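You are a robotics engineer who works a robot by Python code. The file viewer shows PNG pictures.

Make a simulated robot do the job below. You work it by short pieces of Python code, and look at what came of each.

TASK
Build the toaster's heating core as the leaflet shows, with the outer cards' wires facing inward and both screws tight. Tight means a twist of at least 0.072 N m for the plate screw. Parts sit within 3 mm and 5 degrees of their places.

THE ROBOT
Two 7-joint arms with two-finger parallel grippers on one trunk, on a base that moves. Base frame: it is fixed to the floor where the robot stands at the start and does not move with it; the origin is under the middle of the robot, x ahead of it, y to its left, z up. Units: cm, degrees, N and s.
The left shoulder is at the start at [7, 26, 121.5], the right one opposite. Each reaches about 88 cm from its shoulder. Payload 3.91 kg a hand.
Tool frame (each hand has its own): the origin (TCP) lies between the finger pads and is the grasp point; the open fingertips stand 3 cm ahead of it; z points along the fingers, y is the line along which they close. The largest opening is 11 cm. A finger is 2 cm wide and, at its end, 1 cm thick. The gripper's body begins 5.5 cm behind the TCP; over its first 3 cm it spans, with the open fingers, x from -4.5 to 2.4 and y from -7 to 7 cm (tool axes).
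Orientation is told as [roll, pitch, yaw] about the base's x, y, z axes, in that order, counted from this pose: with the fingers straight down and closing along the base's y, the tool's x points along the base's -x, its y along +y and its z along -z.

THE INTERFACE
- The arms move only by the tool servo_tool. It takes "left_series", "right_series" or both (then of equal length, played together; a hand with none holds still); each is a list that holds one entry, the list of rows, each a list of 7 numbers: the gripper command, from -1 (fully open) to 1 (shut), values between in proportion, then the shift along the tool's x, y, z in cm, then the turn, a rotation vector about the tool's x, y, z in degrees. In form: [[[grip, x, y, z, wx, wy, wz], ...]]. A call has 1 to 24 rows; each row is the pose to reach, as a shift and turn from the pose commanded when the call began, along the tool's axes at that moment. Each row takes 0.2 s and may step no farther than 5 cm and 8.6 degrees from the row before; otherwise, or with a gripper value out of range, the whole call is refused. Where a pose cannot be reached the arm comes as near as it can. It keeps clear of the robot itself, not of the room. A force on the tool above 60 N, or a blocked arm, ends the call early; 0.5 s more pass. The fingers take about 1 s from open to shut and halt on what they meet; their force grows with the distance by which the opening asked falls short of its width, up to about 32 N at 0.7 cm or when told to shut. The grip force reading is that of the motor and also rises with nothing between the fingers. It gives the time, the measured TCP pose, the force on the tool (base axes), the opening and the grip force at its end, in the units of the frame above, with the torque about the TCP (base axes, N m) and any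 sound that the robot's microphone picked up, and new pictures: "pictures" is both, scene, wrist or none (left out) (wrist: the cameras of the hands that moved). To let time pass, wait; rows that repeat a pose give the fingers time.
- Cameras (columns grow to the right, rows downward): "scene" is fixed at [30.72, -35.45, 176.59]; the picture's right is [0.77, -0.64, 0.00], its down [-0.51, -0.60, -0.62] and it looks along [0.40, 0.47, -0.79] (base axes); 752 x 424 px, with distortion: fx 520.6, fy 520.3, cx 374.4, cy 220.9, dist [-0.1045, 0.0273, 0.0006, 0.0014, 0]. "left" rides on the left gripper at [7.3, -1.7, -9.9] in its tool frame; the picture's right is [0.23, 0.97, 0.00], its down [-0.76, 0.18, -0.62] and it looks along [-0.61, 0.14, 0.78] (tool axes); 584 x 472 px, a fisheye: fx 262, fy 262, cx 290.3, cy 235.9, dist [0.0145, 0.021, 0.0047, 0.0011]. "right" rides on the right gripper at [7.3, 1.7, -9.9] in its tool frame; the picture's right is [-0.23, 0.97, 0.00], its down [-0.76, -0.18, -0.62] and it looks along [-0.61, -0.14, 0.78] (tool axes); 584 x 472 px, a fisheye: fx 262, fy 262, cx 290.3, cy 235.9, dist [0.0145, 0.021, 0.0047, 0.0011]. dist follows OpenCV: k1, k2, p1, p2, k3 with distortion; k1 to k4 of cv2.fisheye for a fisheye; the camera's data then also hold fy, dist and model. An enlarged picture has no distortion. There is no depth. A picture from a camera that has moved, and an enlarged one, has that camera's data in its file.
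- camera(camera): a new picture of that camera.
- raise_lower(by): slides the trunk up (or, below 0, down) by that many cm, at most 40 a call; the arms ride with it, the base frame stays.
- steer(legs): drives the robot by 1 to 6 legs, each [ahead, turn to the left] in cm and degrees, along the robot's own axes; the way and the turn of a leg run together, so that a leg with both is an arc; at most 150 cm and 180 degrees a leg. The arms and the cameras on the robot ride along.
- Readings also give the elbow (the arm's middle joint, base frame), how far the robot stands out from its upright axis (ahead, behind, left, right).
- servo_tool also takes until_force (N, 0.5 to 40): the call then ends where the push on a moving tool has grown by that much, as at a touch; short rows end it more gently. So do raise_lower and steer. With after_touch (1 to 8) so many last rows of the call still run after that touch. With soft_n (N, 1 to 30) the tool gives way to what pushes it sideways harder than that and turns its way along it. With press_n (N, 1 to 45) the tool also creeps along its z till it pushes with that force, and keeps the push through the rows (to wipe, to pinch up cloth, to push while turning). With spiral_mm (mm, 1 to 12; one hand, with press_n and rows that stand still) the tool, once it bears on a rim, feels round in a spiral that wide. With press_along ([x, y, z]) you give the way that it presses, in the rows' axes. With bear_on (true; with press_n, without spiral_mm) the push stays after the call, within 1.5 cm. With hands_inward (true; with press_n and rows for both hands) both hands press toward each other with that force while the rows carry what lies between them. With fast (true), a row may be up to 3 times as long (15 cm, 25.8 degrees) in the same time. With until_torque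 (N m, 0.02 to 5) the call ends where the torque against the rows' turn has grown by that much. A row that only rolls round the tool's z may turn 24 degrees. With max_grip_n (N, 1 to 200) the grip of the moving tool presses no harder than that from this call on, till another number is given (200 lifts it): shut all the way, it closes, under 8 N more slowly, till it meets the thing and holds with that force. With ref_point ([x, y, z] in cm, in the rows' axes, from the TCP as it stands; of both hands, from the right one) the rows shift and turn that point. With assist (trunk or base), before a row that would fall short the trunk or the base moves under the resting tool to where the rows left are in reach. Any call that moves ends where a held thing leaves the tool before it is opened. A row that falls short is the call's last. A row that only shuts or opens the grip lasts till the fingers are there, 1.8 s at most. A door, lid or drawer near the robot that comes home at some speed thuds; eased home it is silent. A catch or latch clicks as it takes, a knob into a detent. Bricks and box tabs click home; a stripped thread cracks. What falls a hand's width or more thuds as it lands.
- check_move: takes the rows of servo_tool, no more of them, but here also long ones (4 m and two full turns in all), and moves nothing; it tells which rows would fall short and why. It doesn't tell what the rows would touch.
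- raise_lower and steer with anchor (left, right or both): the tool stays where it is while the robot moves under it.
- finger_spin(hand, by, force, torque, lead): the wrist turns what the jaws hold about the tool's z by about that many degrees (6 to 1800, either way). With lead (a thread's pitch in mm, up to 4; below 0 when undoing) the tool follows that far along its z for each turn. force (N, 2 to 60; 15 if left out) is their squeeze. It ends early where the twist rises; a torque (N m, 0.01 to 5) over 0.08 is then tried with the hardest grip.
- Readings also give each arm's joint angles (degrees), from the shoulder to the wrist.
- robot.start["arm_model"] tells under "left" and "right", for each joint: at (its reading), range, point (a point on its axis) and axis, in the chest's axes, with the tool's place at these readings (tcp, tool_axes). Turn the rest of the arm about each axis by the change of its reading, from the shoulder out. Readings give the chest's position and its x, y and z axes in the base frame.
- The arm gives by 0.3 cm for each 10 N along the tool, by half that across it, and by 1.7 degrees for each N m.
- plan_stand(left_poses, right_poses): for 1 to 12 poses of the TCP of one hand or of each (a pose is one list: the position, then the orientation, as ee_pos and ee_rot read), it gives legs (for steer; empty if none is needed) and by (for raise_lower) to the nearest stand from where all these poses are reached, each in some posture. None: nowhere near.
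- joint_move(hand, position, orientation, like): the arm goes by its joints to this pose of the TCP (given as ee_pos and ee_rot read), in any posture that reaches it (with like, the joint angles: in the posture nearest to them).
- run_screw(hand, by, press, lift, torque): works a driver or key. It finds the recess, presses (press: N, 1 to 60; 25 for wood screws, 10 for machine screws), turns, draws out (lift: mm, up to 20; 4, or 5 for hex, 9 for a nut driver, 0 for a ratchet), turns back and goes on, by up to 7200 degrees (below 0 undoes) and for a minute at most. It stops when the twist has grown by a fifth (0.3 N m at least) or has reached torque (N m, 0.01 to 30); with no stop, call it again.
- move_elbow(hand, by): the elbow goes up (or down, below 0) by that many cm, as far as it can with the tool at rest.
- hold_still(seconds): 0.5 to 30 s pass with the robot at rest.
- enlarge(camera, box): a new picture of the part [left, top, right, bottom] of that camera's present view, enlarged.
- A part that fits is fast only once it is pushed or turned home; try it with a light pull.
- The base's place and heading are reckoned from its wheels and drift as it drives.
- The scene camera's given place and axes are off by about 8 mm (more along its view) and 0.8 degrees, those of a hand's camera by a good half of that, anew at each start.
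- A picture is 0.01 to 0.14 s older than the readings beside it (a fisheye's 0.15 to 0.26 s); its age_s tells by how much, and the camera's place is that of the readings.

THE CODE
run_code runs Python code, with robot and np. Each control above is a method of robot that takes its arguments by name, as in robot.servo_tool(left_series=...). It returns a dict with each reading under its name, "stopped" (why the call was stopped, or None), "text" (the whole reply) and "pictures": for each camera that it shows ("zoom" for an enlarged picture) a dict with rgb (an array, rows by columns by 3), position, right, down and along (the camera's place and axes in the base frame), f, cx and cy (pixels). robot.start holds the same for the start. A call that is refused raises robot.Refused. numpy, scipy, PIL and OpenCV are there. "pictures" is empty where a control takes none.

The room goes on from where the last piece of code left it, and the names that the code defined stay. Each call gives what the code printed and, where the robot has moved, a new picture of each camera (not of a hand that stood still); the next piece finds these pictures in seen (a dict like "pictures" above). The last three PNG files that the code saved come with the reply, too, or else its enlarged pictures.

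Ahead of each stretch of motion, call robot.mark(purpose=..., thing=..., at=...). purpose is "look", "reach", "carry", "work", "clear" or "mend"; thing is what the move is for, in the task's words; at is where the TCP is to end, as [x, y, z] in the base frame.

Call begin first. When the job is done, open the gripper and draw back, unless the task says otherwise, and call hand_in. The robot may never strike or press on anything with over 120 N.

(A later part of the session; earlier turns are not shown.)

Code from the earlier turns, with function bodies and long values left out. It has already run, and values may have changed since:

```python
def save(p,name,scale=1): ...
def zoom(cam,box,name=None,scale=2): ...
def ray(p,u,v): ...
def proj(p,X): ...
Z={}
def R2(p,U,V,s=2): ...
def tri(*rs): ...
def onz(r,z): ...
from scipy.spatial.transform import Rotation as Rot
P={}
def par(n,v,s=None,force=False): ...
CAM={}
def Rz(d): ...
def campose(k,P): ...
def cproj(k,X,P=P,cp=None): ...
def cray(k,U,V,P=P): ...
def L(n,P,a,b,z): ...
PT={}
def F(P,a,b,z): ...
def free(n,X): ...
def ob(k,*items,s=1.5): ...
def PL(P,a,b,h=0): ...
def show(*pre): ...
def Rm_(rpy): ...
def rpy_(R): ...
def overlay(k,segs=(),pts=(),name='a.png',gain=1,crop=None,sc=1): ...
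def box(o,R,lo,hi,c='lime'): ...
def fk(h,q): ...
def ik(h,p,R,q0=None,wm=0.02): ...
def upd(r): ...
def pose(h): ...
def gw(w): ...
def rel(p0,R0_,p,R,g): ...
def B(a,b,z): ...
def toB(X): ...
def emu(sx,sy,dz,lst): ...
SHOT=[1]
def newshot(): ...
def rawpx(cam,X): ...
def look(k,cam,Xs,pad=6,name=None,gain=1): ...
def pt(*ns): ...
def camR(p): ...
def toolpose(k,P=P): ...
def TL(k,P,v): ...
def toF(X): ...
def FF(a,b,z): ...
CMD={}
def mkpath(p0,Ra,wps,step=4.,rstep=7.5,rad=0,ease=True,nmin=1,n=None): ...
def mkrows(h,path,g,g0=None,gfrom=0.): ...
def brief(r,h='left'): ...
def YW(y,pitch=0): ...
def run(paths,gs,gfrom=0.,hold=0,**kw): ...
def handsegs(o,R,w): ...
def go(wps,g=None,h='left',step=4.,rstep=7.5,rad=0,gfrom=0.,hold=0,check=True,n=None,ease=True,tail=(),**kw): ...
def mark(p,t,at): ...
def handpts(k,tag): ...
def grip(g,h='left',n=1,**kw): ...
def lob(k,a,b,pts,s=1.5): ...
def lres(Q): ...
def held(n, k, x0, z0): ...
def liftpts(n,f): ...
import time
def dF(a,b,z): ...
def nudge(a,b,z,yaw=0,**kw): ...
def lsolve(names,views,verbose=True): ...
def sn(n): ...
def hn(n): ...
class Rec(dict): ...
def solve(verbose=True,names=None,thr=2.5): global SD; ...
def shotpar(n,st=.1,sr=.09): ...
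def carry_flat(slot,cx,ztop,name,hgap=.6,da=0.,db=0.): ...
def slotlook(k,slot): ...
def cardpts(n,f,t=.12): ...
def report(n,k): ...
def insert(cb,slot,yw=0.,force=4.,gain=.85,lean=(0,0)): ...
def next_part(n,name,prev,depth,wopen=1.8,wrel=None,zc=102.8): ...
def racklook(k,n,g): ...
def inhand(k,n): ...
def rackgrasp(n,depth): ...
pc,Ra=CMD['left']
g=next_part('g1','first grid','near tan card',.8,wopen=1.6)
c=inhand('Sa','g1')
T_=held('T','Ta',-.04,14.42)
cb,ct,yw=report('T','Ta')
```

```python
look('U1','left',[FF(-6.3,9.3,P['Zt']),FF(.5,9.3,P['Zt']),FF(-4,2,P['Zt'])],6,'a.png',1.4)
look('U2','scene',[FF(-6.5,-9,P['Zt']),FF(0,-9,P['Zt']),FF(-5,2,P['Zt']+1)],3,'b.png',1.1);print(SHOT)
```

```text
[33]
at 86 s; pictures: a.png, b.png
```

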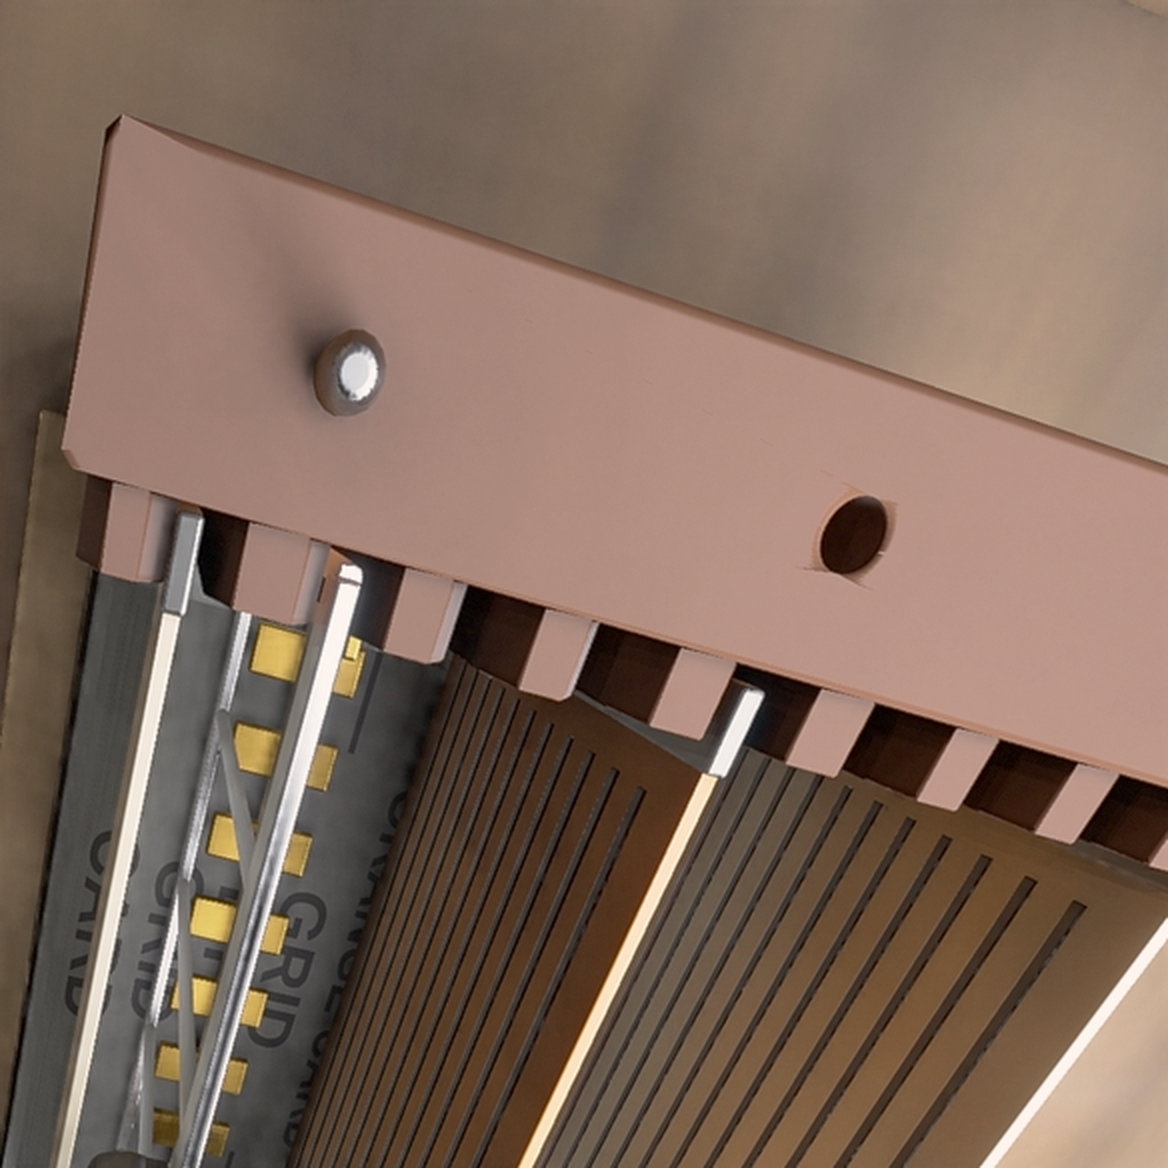

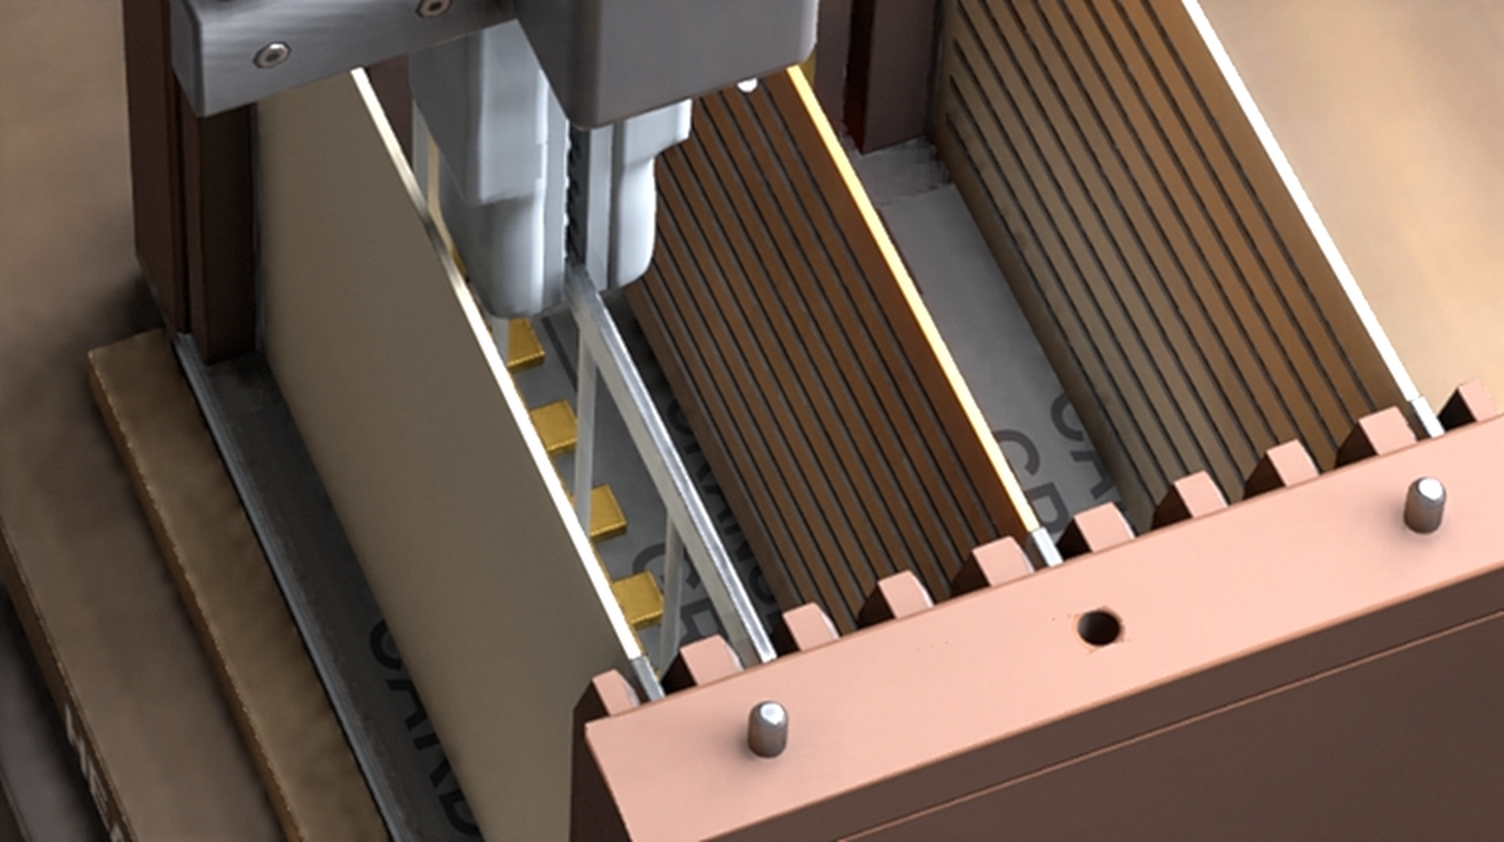

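```python
shotpar(33)
cardpts('Te',lambda P,a,b,h:T_(P,a,b,h,k='U1'));handpts('U1','hU')
ob('U1',('pinLn',356,373),('holeL',854,534),('TetL',352,566),('tickL-1',352,752),s=2)
lob('U1','ciLn','ciLf',[(115,481),(252,521),(402,565),(548,607),(684,646),(821,687),(1082,762)],s=3)
ob('U2',('hUa',272,54),s=2)
lob('U2','TetL','TetR',[(625,365),(700,525),(762,640)],s=3)
lsolve(sn(33),('U1','U2'));cb,ct,yw=report('Te','U1');print(P['Zf'])
if cb[2]<P['Zf']+.17:
    o,R=toolpose('U1');pc,Ra=CMD['left'];pc[2]=o[2];CMD['left']=(pc,Ra)
    g=next_part('g2','second grid','first grid',.85,wopen=1.6,wrel=.52)
    racklook('V','g2',g)
```

```text
rms 1.0251727028192945
line res [ 0.6  0.5  0.4  0.1 -0.2 -0.  -0.6 -1.1  0.1 -1.5]
tool [-3.96  0.01 98.97] [  -0.29    0.02 -108.56] cmd [-4.05  0.02 99.17]
{'bmL': array([-4.06,  7.57, 84.63]), 'bmR': array([-4.  , -7.54, 84.61]), 'tL': array([-4.01,  7.56, 96.79]), 'tR': array([-3.96, -7.55, 96.77])}
bottom [-4.03  0.02 84.62] top [-3.99  0.   96.78] yaw 0.2 lean a,b deg [ 0.21 -0.07]
84.55145789560679
t 87.3 stopped: None | pos [-3.93 -0.09 99.15] rot [-0.1, 0.0, -108.8] F [0.0, 0.8, 0.4] T [0.0, -0.01, -0.01] w 0.46 gf 0.1 q [118.7, 27.4, -123.2, 129.5, -59.7, 8.3, 96.3] chest z 121.66
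   > left_mean force: [0.39, 0.04, 0.21]
   > right_mean force: [-0.03, 0.23, 0.1]
   > left joints allow a turn about the tool's z of: [270.0, -70.0]
t 89.9 stopped: None | pos [ 2.42 23.97 97.89] rot [0.0, 0.0, -108.8] F [0.1, 0.1, -0.8] T [0.0, -0.02, 0.02] w 1.55 gf 0.1 q [121.2, 54.4, -133.9, 104.9, -68.6, 12.6, 45.5] chest z 121.61
   > left joints allow a turn about the tool's z of: [220.0, -130.0]
[ 2.34 24.05 97.8 ] [35]
at 90 s; pictures: scene, left, a.png, b.png
```

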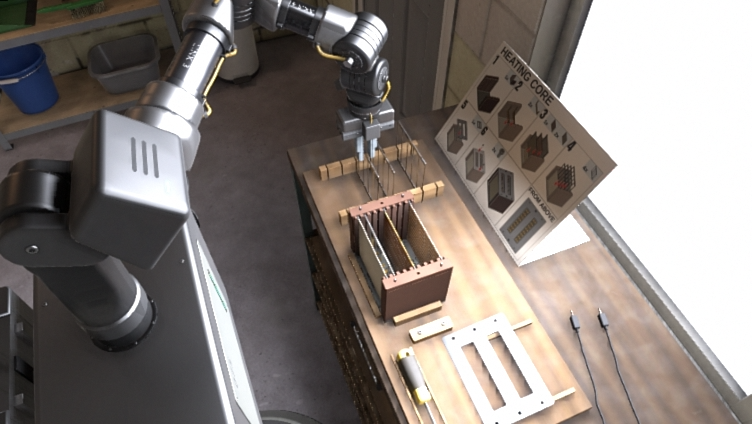

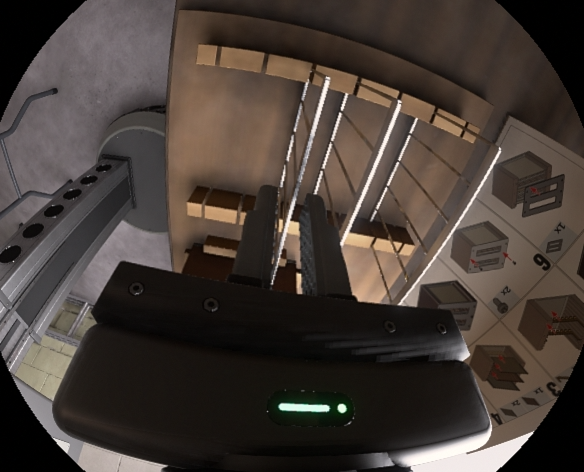

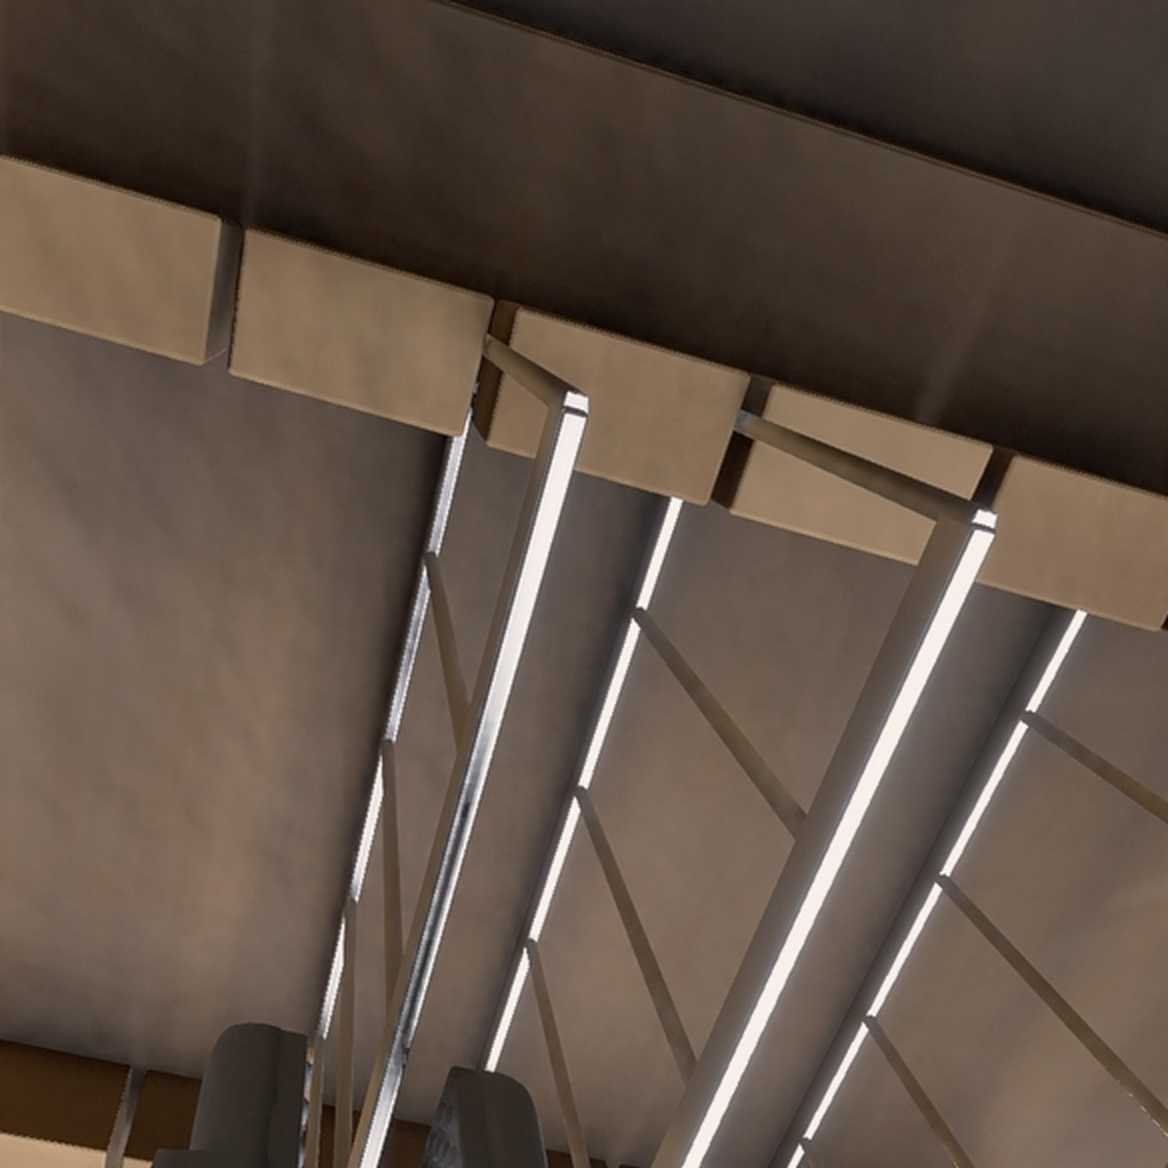

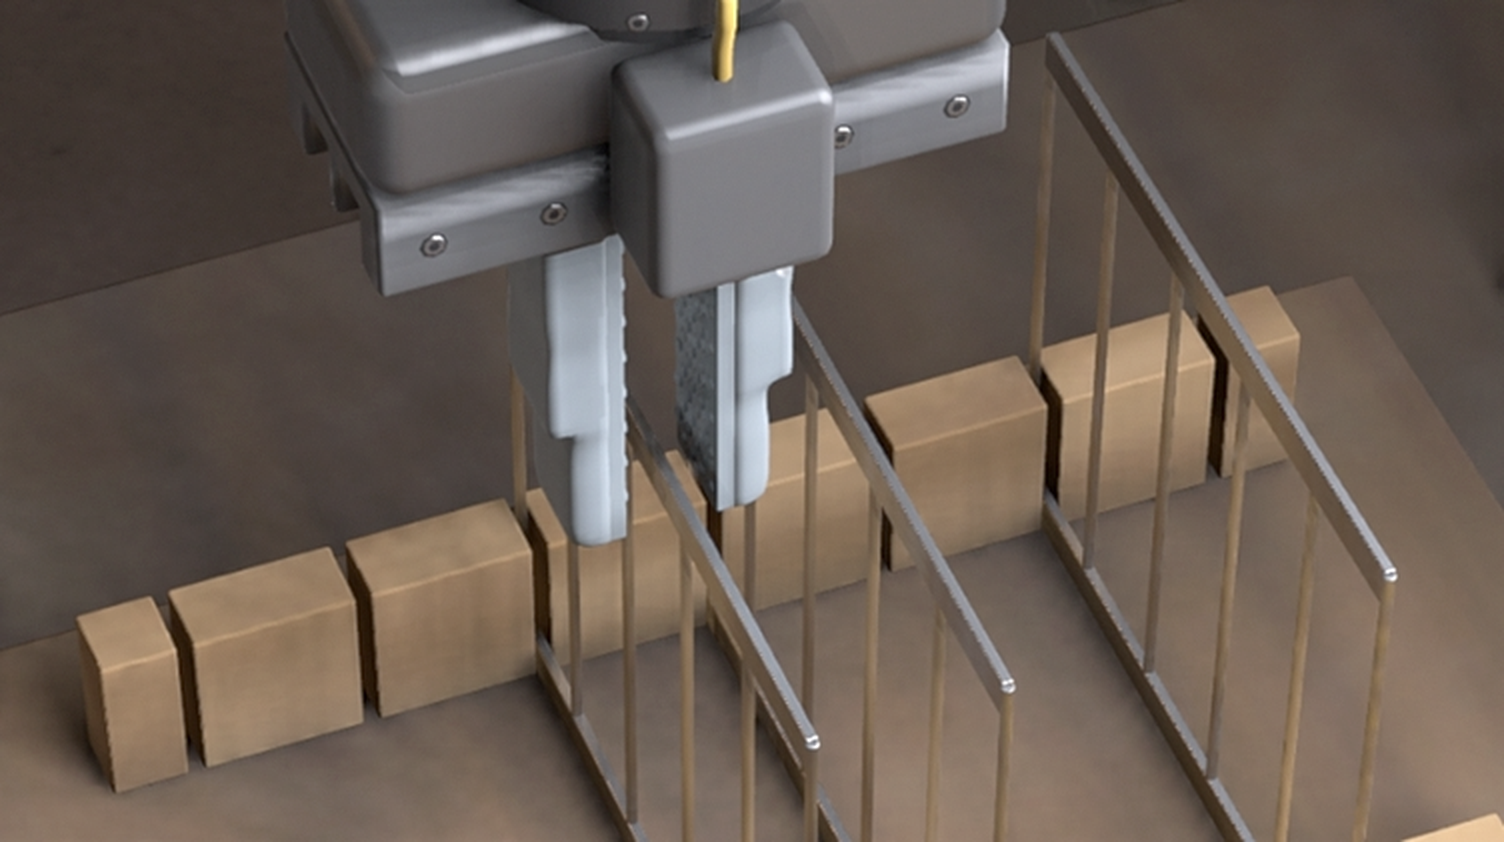

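```python
shotpar(35)
ob('Va',('g2L',578,396),('g3L',986,513),s=3)
handpts('Va','hV');PT['tipV']=lambda P:TL('Va',P,[-P['fw'],.79,P['fz']])
ob('Vb',('hVa',434,245),('hVb',553,213),('hVd',957,106),('tipV',718,511),('g2R',812,743),('g3R',1008,686),('g4R',1390,574),('g4L',1054,35),s=2)
solve(False)
c=inhand('Va','g2')
if abs(c[1])<.25 and c[2]<2.5:
    r=grip(1.)
    if .08<r['left_width']<.3 and np.linalg.norm(r['left_contact_force'])<4:
        r=carry_flat(-1.40,c[0],c[2],'second grid',hgap=.7,da=-.05,db=-.03);time.sleep(.4)
        slotlook('W',-1.4)
        look('Wc','left',[FF(-5.4,7,P['Zt']),FF(-5.4,-4,P['Zt']),FF(-5.4,0,P['Zf'])],8,'c.png',1.8)
```

```text
rms 0.6899746587021979
[ 2.31 24.03 97.92] [  -0.09    0.05 -108.63] cmd [ 2.32 24.03 97.8 ]
[7.53 0.04 2.31] [-7.48  0.05  2.2 ] [0.02 0.04 2.25]
t 90.5 stopped: None | pos [ 2.4  23.94 97.87] rot [0.0, 0.0, -108.8] F [0.9, -0.5, -0.5] T [0.03, 0.03, 0.03] w 0.12 gf 31.6 q [121.2, 54.4, -133.9, 104.9, -68.6, 12.5, 45.5] chest z 121.6
   > left_mean force: [0.43, -0.1, -0.22]
   > right_mean force: [0.01, 0.28, -0.29]
   > left joints allow a turn about the tool's z of: [220.0, -130.0]
t 93.8 stopped: None | pos [ -1.42  -0.12 112.16] rot [-0.1, 0.0, -108.8] F [0.4, 0.0, -0.5] T [0.02, -0.02, 0.01] w 0.1 gf 31.8 q [133.1, 28.7, -116.4, 121.2, -67.2, 29.8, 89.3] chest z 121.61
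   > left joints allow a turn about the tool's z of: [260.0, -80.0]
[ -1.45  -0.05 112.14] [37]
at 94 s; pictures: scene, left, a.png, b.png, c.png
```

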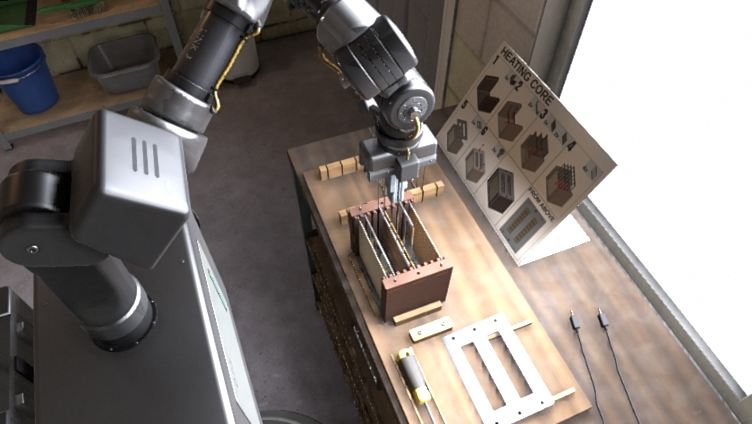

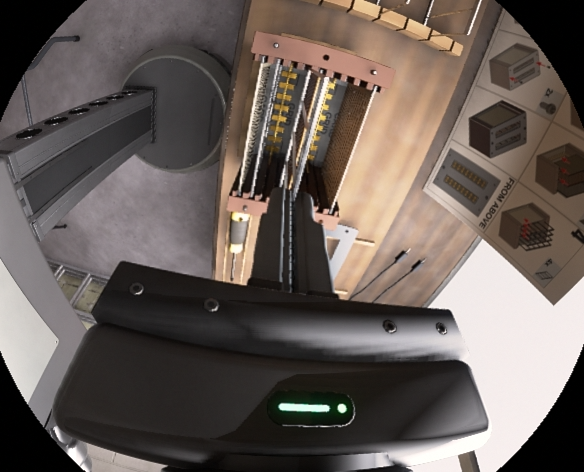

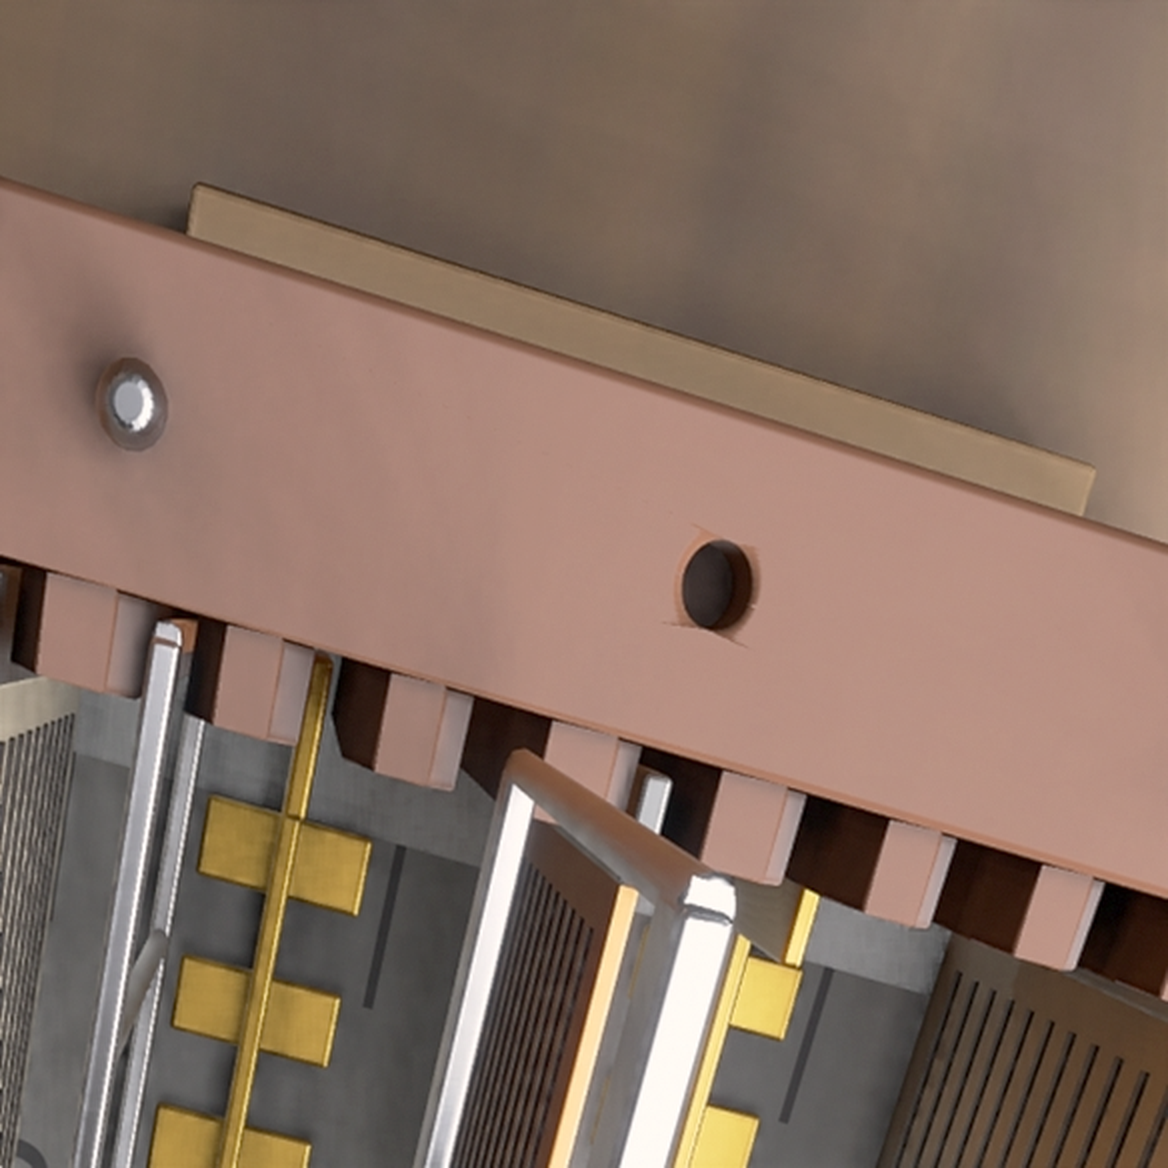

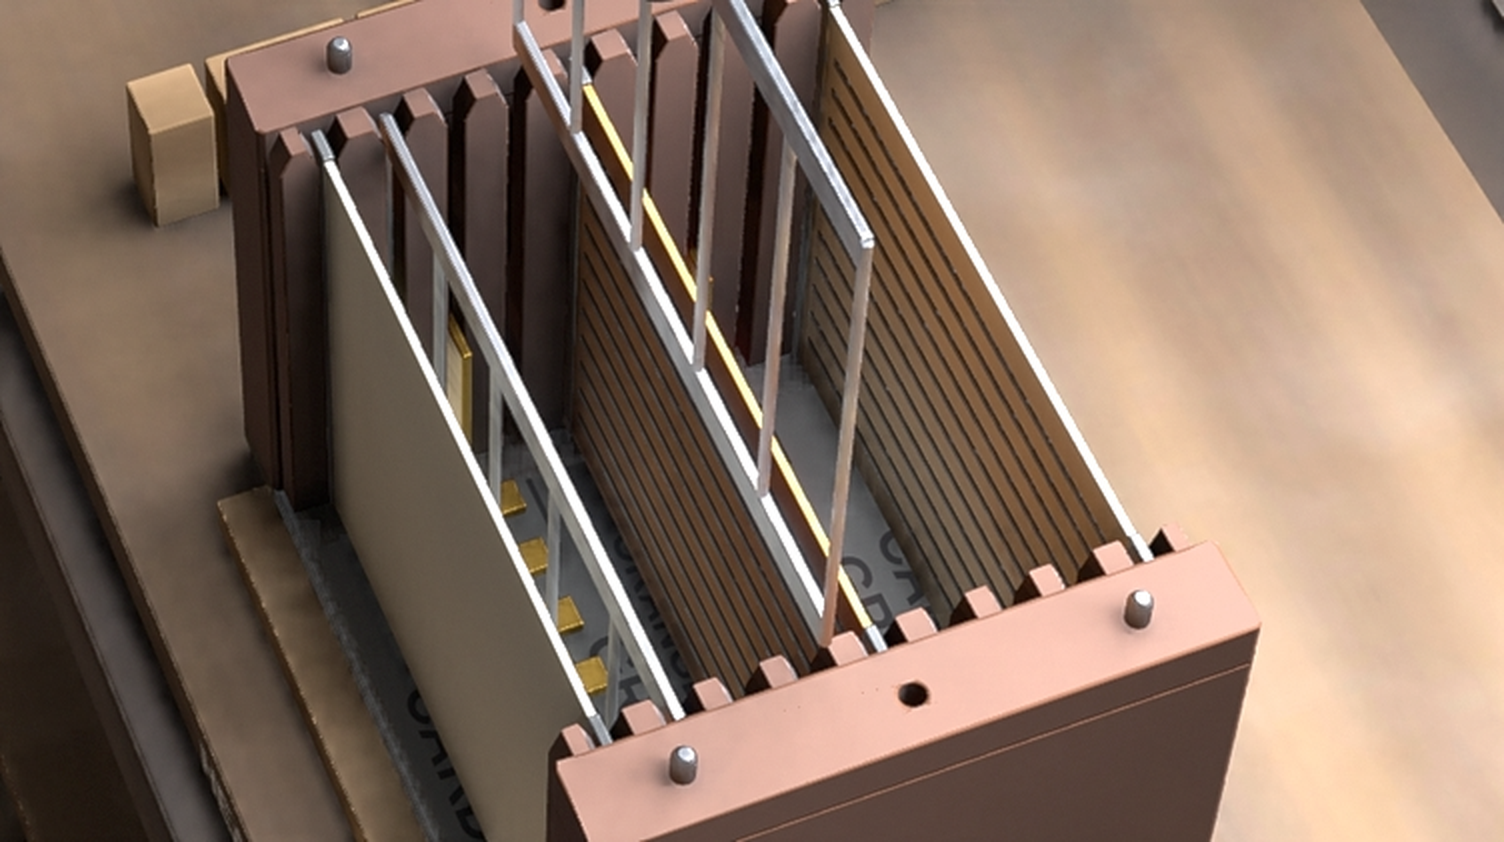

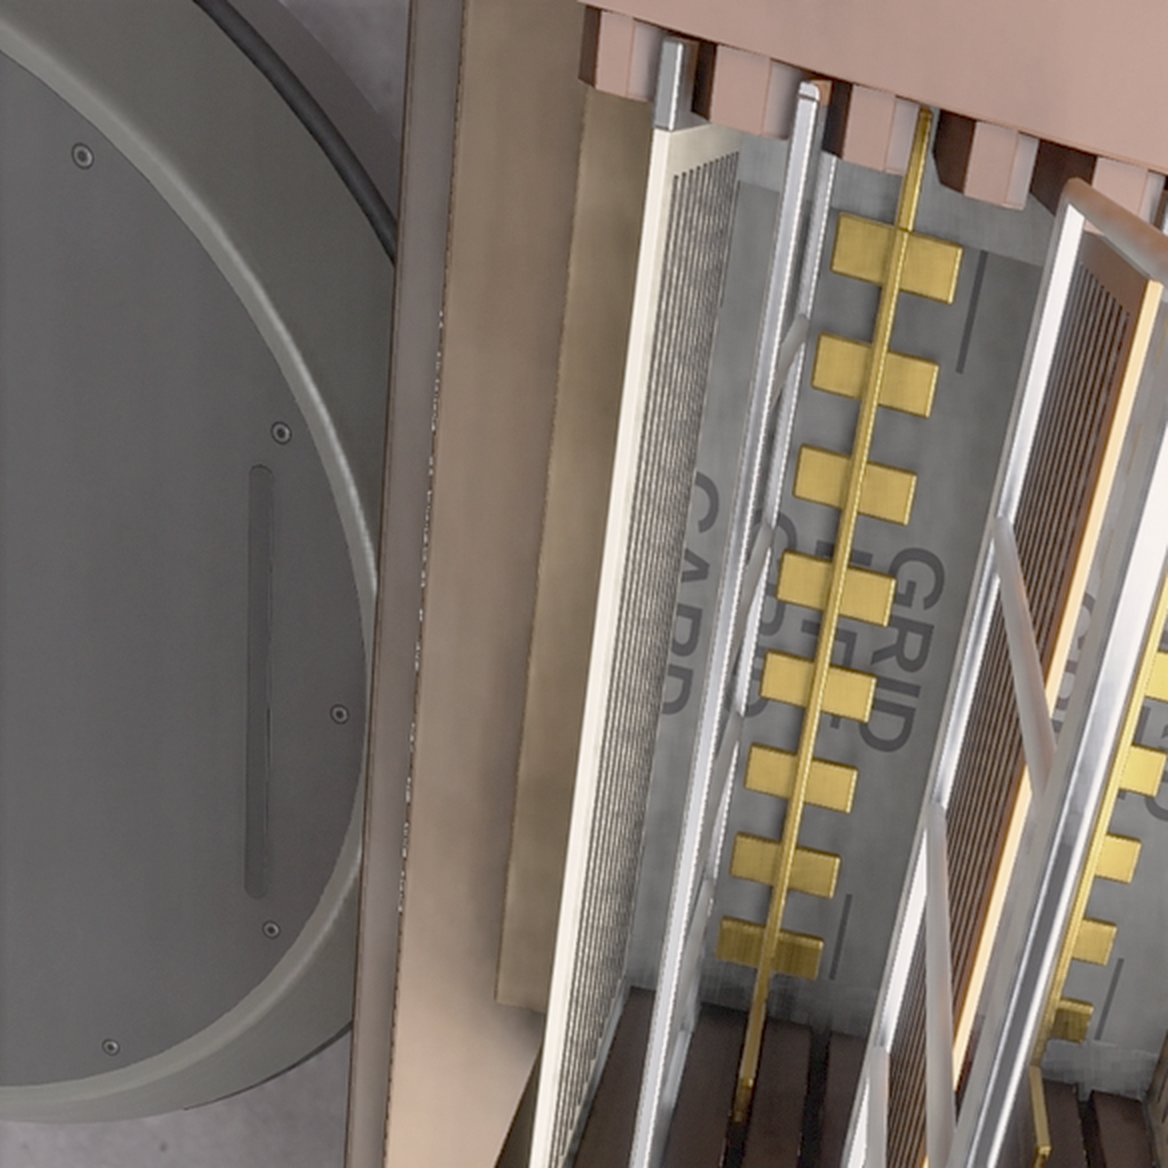

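```python
shotpar(37)
W_=held('W','Wa',.02,14.35);cardpts('W',W_)
ob('Wa',('pinLn',128,404),('holeL',717,584),('tickL-1',368,1008),('tickL3',785,1122),('WtL',712,876),('WbmL',524,750),s=2)
lob('Wa','ciLn','ciLf',[(50,570),(228,622),(395,671),(554,717),(725,767),(890,815),(1050,862)],s=3)
ob('Wb',('holeR',913,694),('WbmR',826,647),('WtR',867,246),s=2.5)
lsolve(sn(37)+hn('W'),('Wa','Wb'));show('W');cb,ct,yw=report('W','Wa')
if abs(cb[1])<.2 and abs(cb[0]+1.4)<.25 and cb[2]>P['Zt']+.4: r=insert(cb,-1.4,yw*.7,force=3.5)
```

```text
rms 0.7273297940732836
line res [-0.4 -0.3 -0.2 -0.3 -0.2 -0.3 -0.1]
Wx=-0.01±0.01; Wy=-0.05±0.02; Wz=14.28±0.06; Wrx=-0.28±0.08; Wry=0.01±0.06; Wrz=0.26±0.13
tool [ -1.28  -0.15 112.12] [  -0.02    0.16 -108.87] cmd [ -1.45  -0.05 112.14]
{'bmL': array([-1.22,  7.44, 97.86]), 'bmR': array([-1.33, -7.66, 97.82]), 'tL': array([ -1.27,   7.4 , 110.02]), 'tR': array([ -1.39,  -7.7 , 109.98])}
bottom [-1.27 -0.11 97.84] top [ -1.33  -0.15 110.  ] yaw -0.45 lean a,b deg [-0.26 -0.17]
t 100.3 stopped: stopped in row 17 (left hand): the force on the tool changed by as much as was asked; the commanded pose now lies on the row's line, as far along as the tool got | pos [-1.65  0.09 98.81] rot [-0.1, 0.2, -108.3] F [2.0, -1.0, 0.6] T [-0.01, -0.06, -0.12] w 0.1 gf 31.5 q [117.0, 27.5, -122.1, 124.3, -61.5, 9.6, 92.2] chest z 121.67
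   > left joints allow a turn about the tool's z of: [260.0, -80.0]
   > stopped in row 17 (left hand): the force on the tool changed by as much as was asked; the commanded pose now lies on the row's line, as far along as the tool got
expected z 98.85573236105546
at 100 s; pictures: scene, left
```

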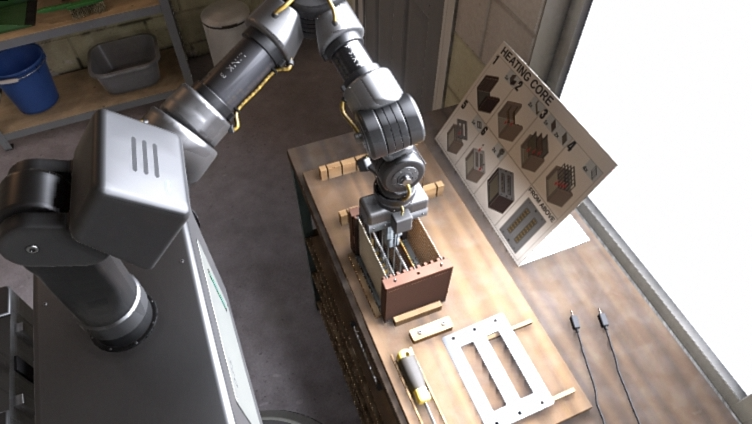

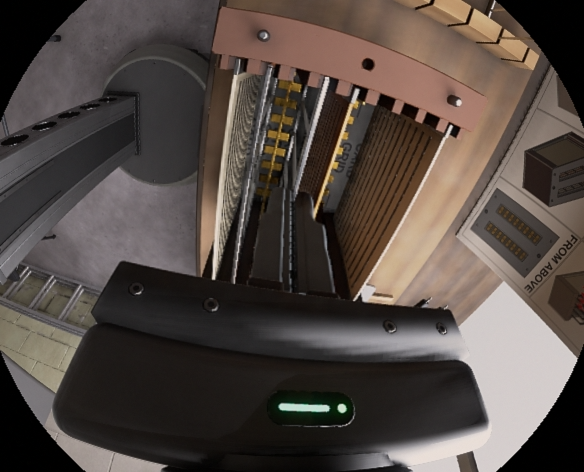

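```python
g=next_part('g3','third grid','second grid',.85,wopen=1.6,wrel=.52)
racklook('X','g3',g)
Z['wr2']=zoom('scene',[378,250,458,295],'c.png');CAM['wr2']=('scene',0)
```

```text
t 101.0 stopped: None | pos [-1.71  0.12 98.78] rot [-0.1, 0.2, -108.3] F [-0.2, 0.6, -0.3] T [-0.02, 0.02, 0.02] w 0.44 gf 0.2 q [117.0, 27.6, -122.1, 124.4, -61.5, 9.5, 92.2] chest z 121.67
   > left_mean force: [0.73, -0.56, 0.65]
   > right_mean force: [-0.09, -0.08, -0.24]
   > left joints allow a turn about the tool's z of: [260.0, -80.0]
t 103.9 stopped: None | pos [ 6.01 24.01 98.03] rot [0.0, 0.1, -108.3] F [0.7, -0.2, -0.7] T [0.02, 0.0, 0.02] w 1.57 gf 0.1 q [117.0, 50.6, -130.4, 95.9, -69.4, 14.6, 41.7] chest z 121.67
   > left joints allow a turn about the tool's z of: [210.0, -130.0]
[ 5.98 24.05 97.84] [40]
at 104 s; pictures: scene, left, a.png, b.png, c.png
```

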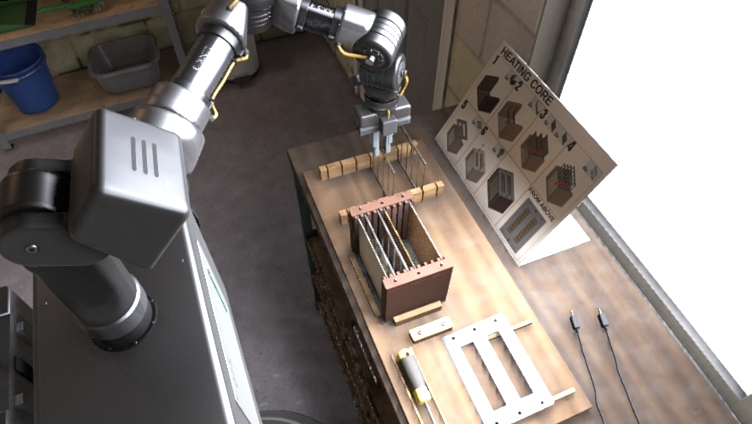

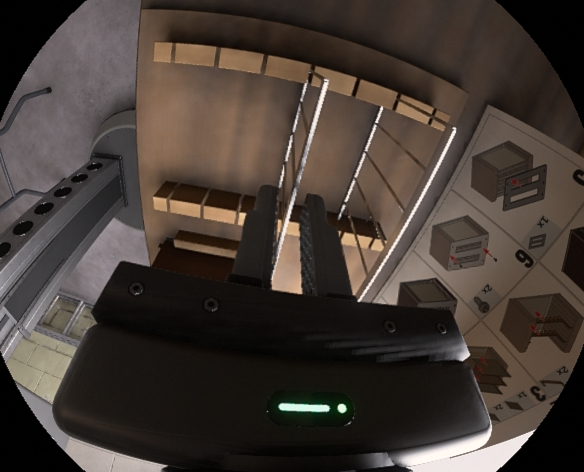

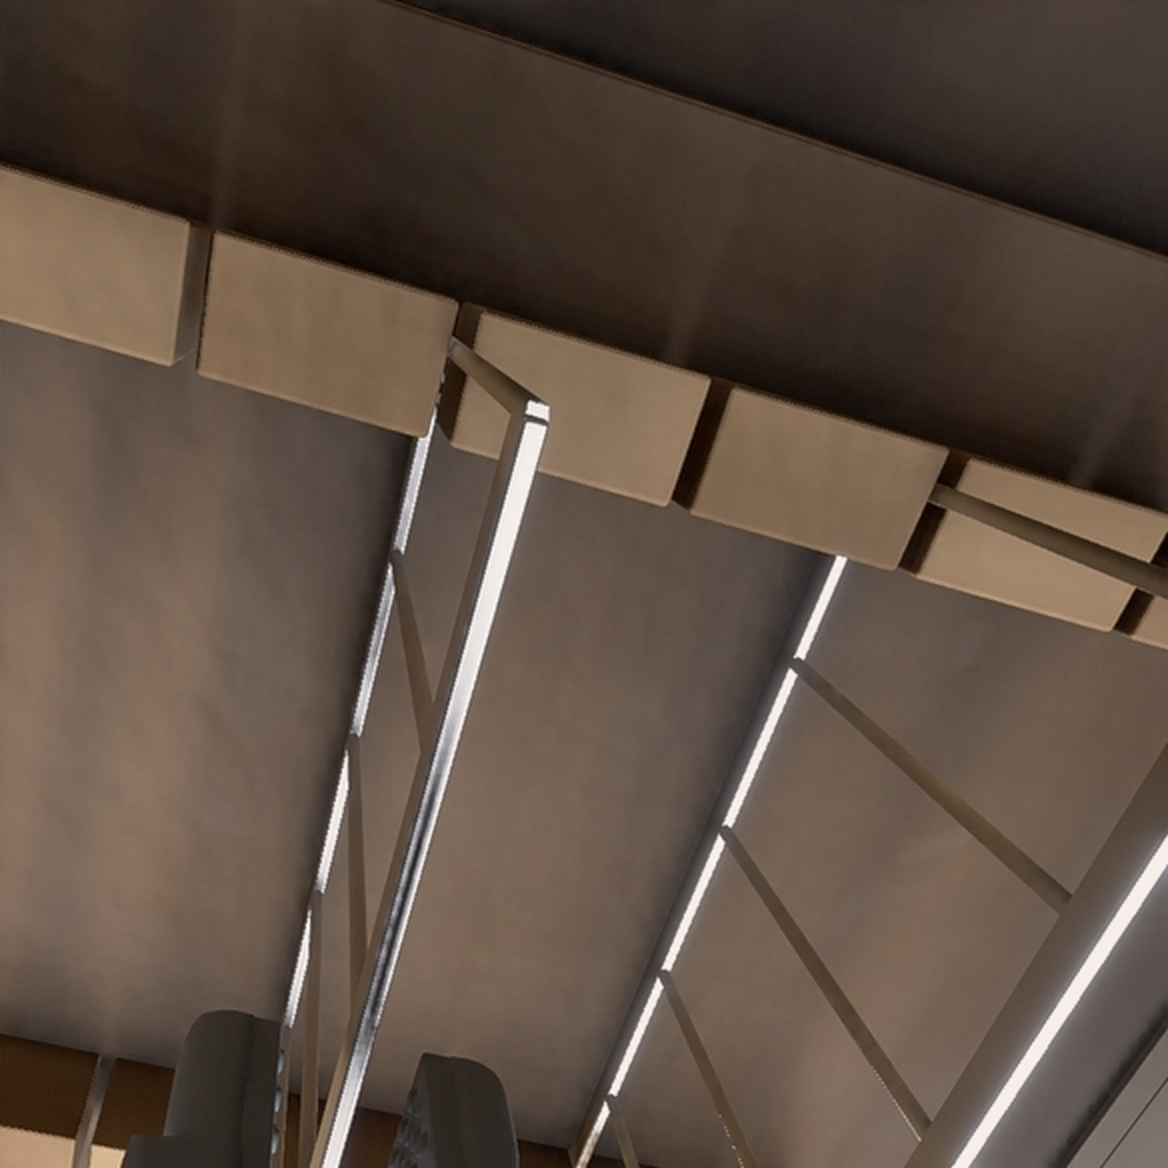

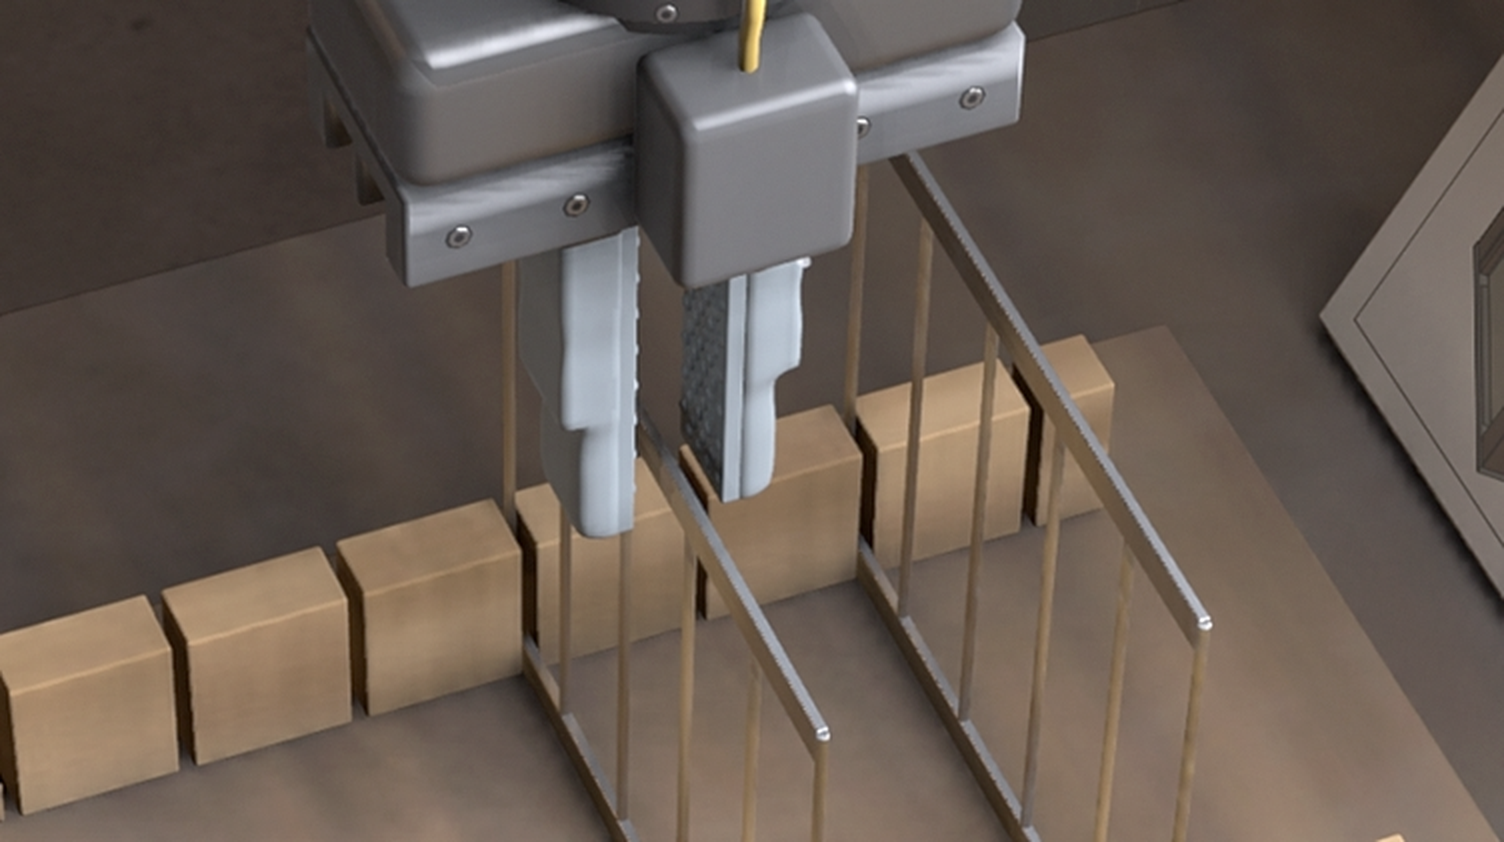

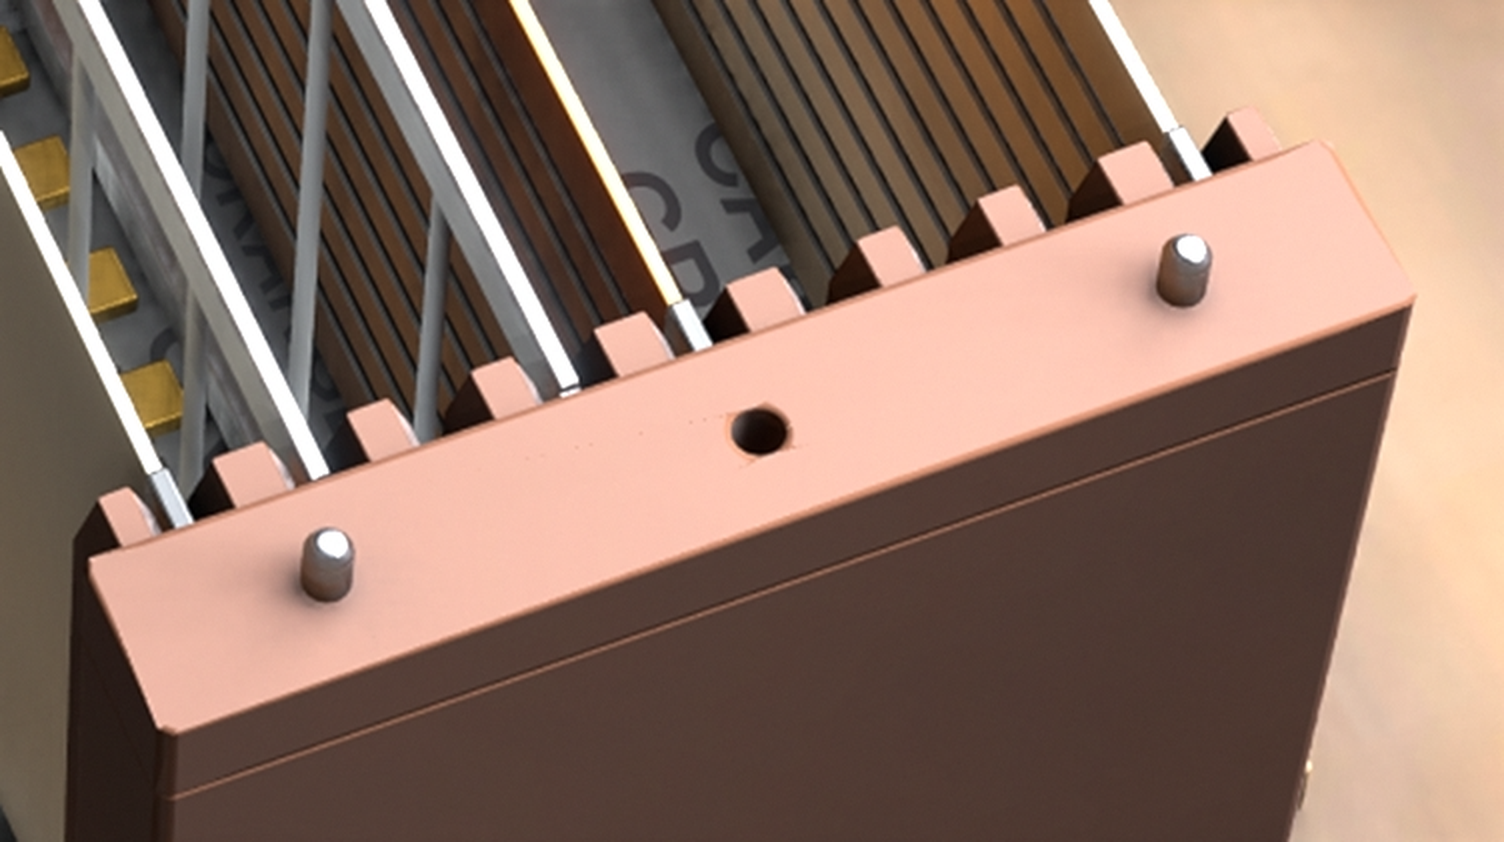

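```python
shotpar(40)
ob('Xa',('g3L',539,404),s=3)
handpts('Xa','hX');PT['tipX']=lambda P:TL('Xa',P,[-P['fw'],.79,P['fz']])
ob('Xb',('hXa',458,236),('hXb',576,204),('hXd',972,97),('tipX',724,502),('g3R',822,736),('g4R',1204,625),s=2)
solve(False)
c=inhand('Xa','g3')
def fuse(k,w=.6,h='left'):
    o,R=toolpose(k);p0,Ra=CMD[h]
    CMD[h]=(p0+w*(o-p0),Rot.from_rotvec(w*Rot.from_matrix(R@Ra.T).as_rotvec()).as_matrix()@Ra)
fuse('Xa',.7)
if abs(c[1])<.25 and c[2]<2.55:
    r=grip(1.)
    if .06<r['left_width']<.3 and np.linalg.norm(r['left_contact_force'])<4:
        r=carry_flat(1.40,c[0],c[2],'third grid',hgap=.7,da=-.03,db=0);time.sleep(.4)
        slotlook('Y',1.4)
```

```text
rms 0.6870397662167677
[ 6.02 24.14 97.89] [   0.12   -0.01 -108.46] cmd [ 6.   24.05 97.84]
[ 7.43 -0.    2.2 ] [-7.6  -0.08  2.18] [-0.08 -0.04  2.19]
t 104.4 stopped: None | pos [ 5.85 23.97 97.99] rot [0.0, 0.1, -108.3] F [0.5, 0.5, 0.9] T [-0.01, 0.02, 0.01] w 0.15 gf 31.9 q [117.0, 50.8, -130.5, 96.1, -69.4, 14.5, 41.7] chest z 121.67
   > left_mean force: [0.26, 0.17, 0.05]
   > right_mean force: [0.21, 0.23, 0.07]
   > left joints allow a turn about the tool's z of: [210.0, -130.0]
t 107.7 stopped: None | pos [  1.49   0.02 112.27] rot [0.0, -0.2, -109.0] F [-0.1, 0.3, 0.1] T [0.03, -0.01, -0.01] w 0.12 gf 32.2 q [131.9, 27.2, -118.3, 114.7, -67.7, 30.4, 83.5] chest z 121.82
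   > left joints allow a turn about the tool's z of: [260.0, -90.0]
[  1.37   0.08 112.08] [42]
at 108 s; pictures: scene, left, a.png, b.png
```

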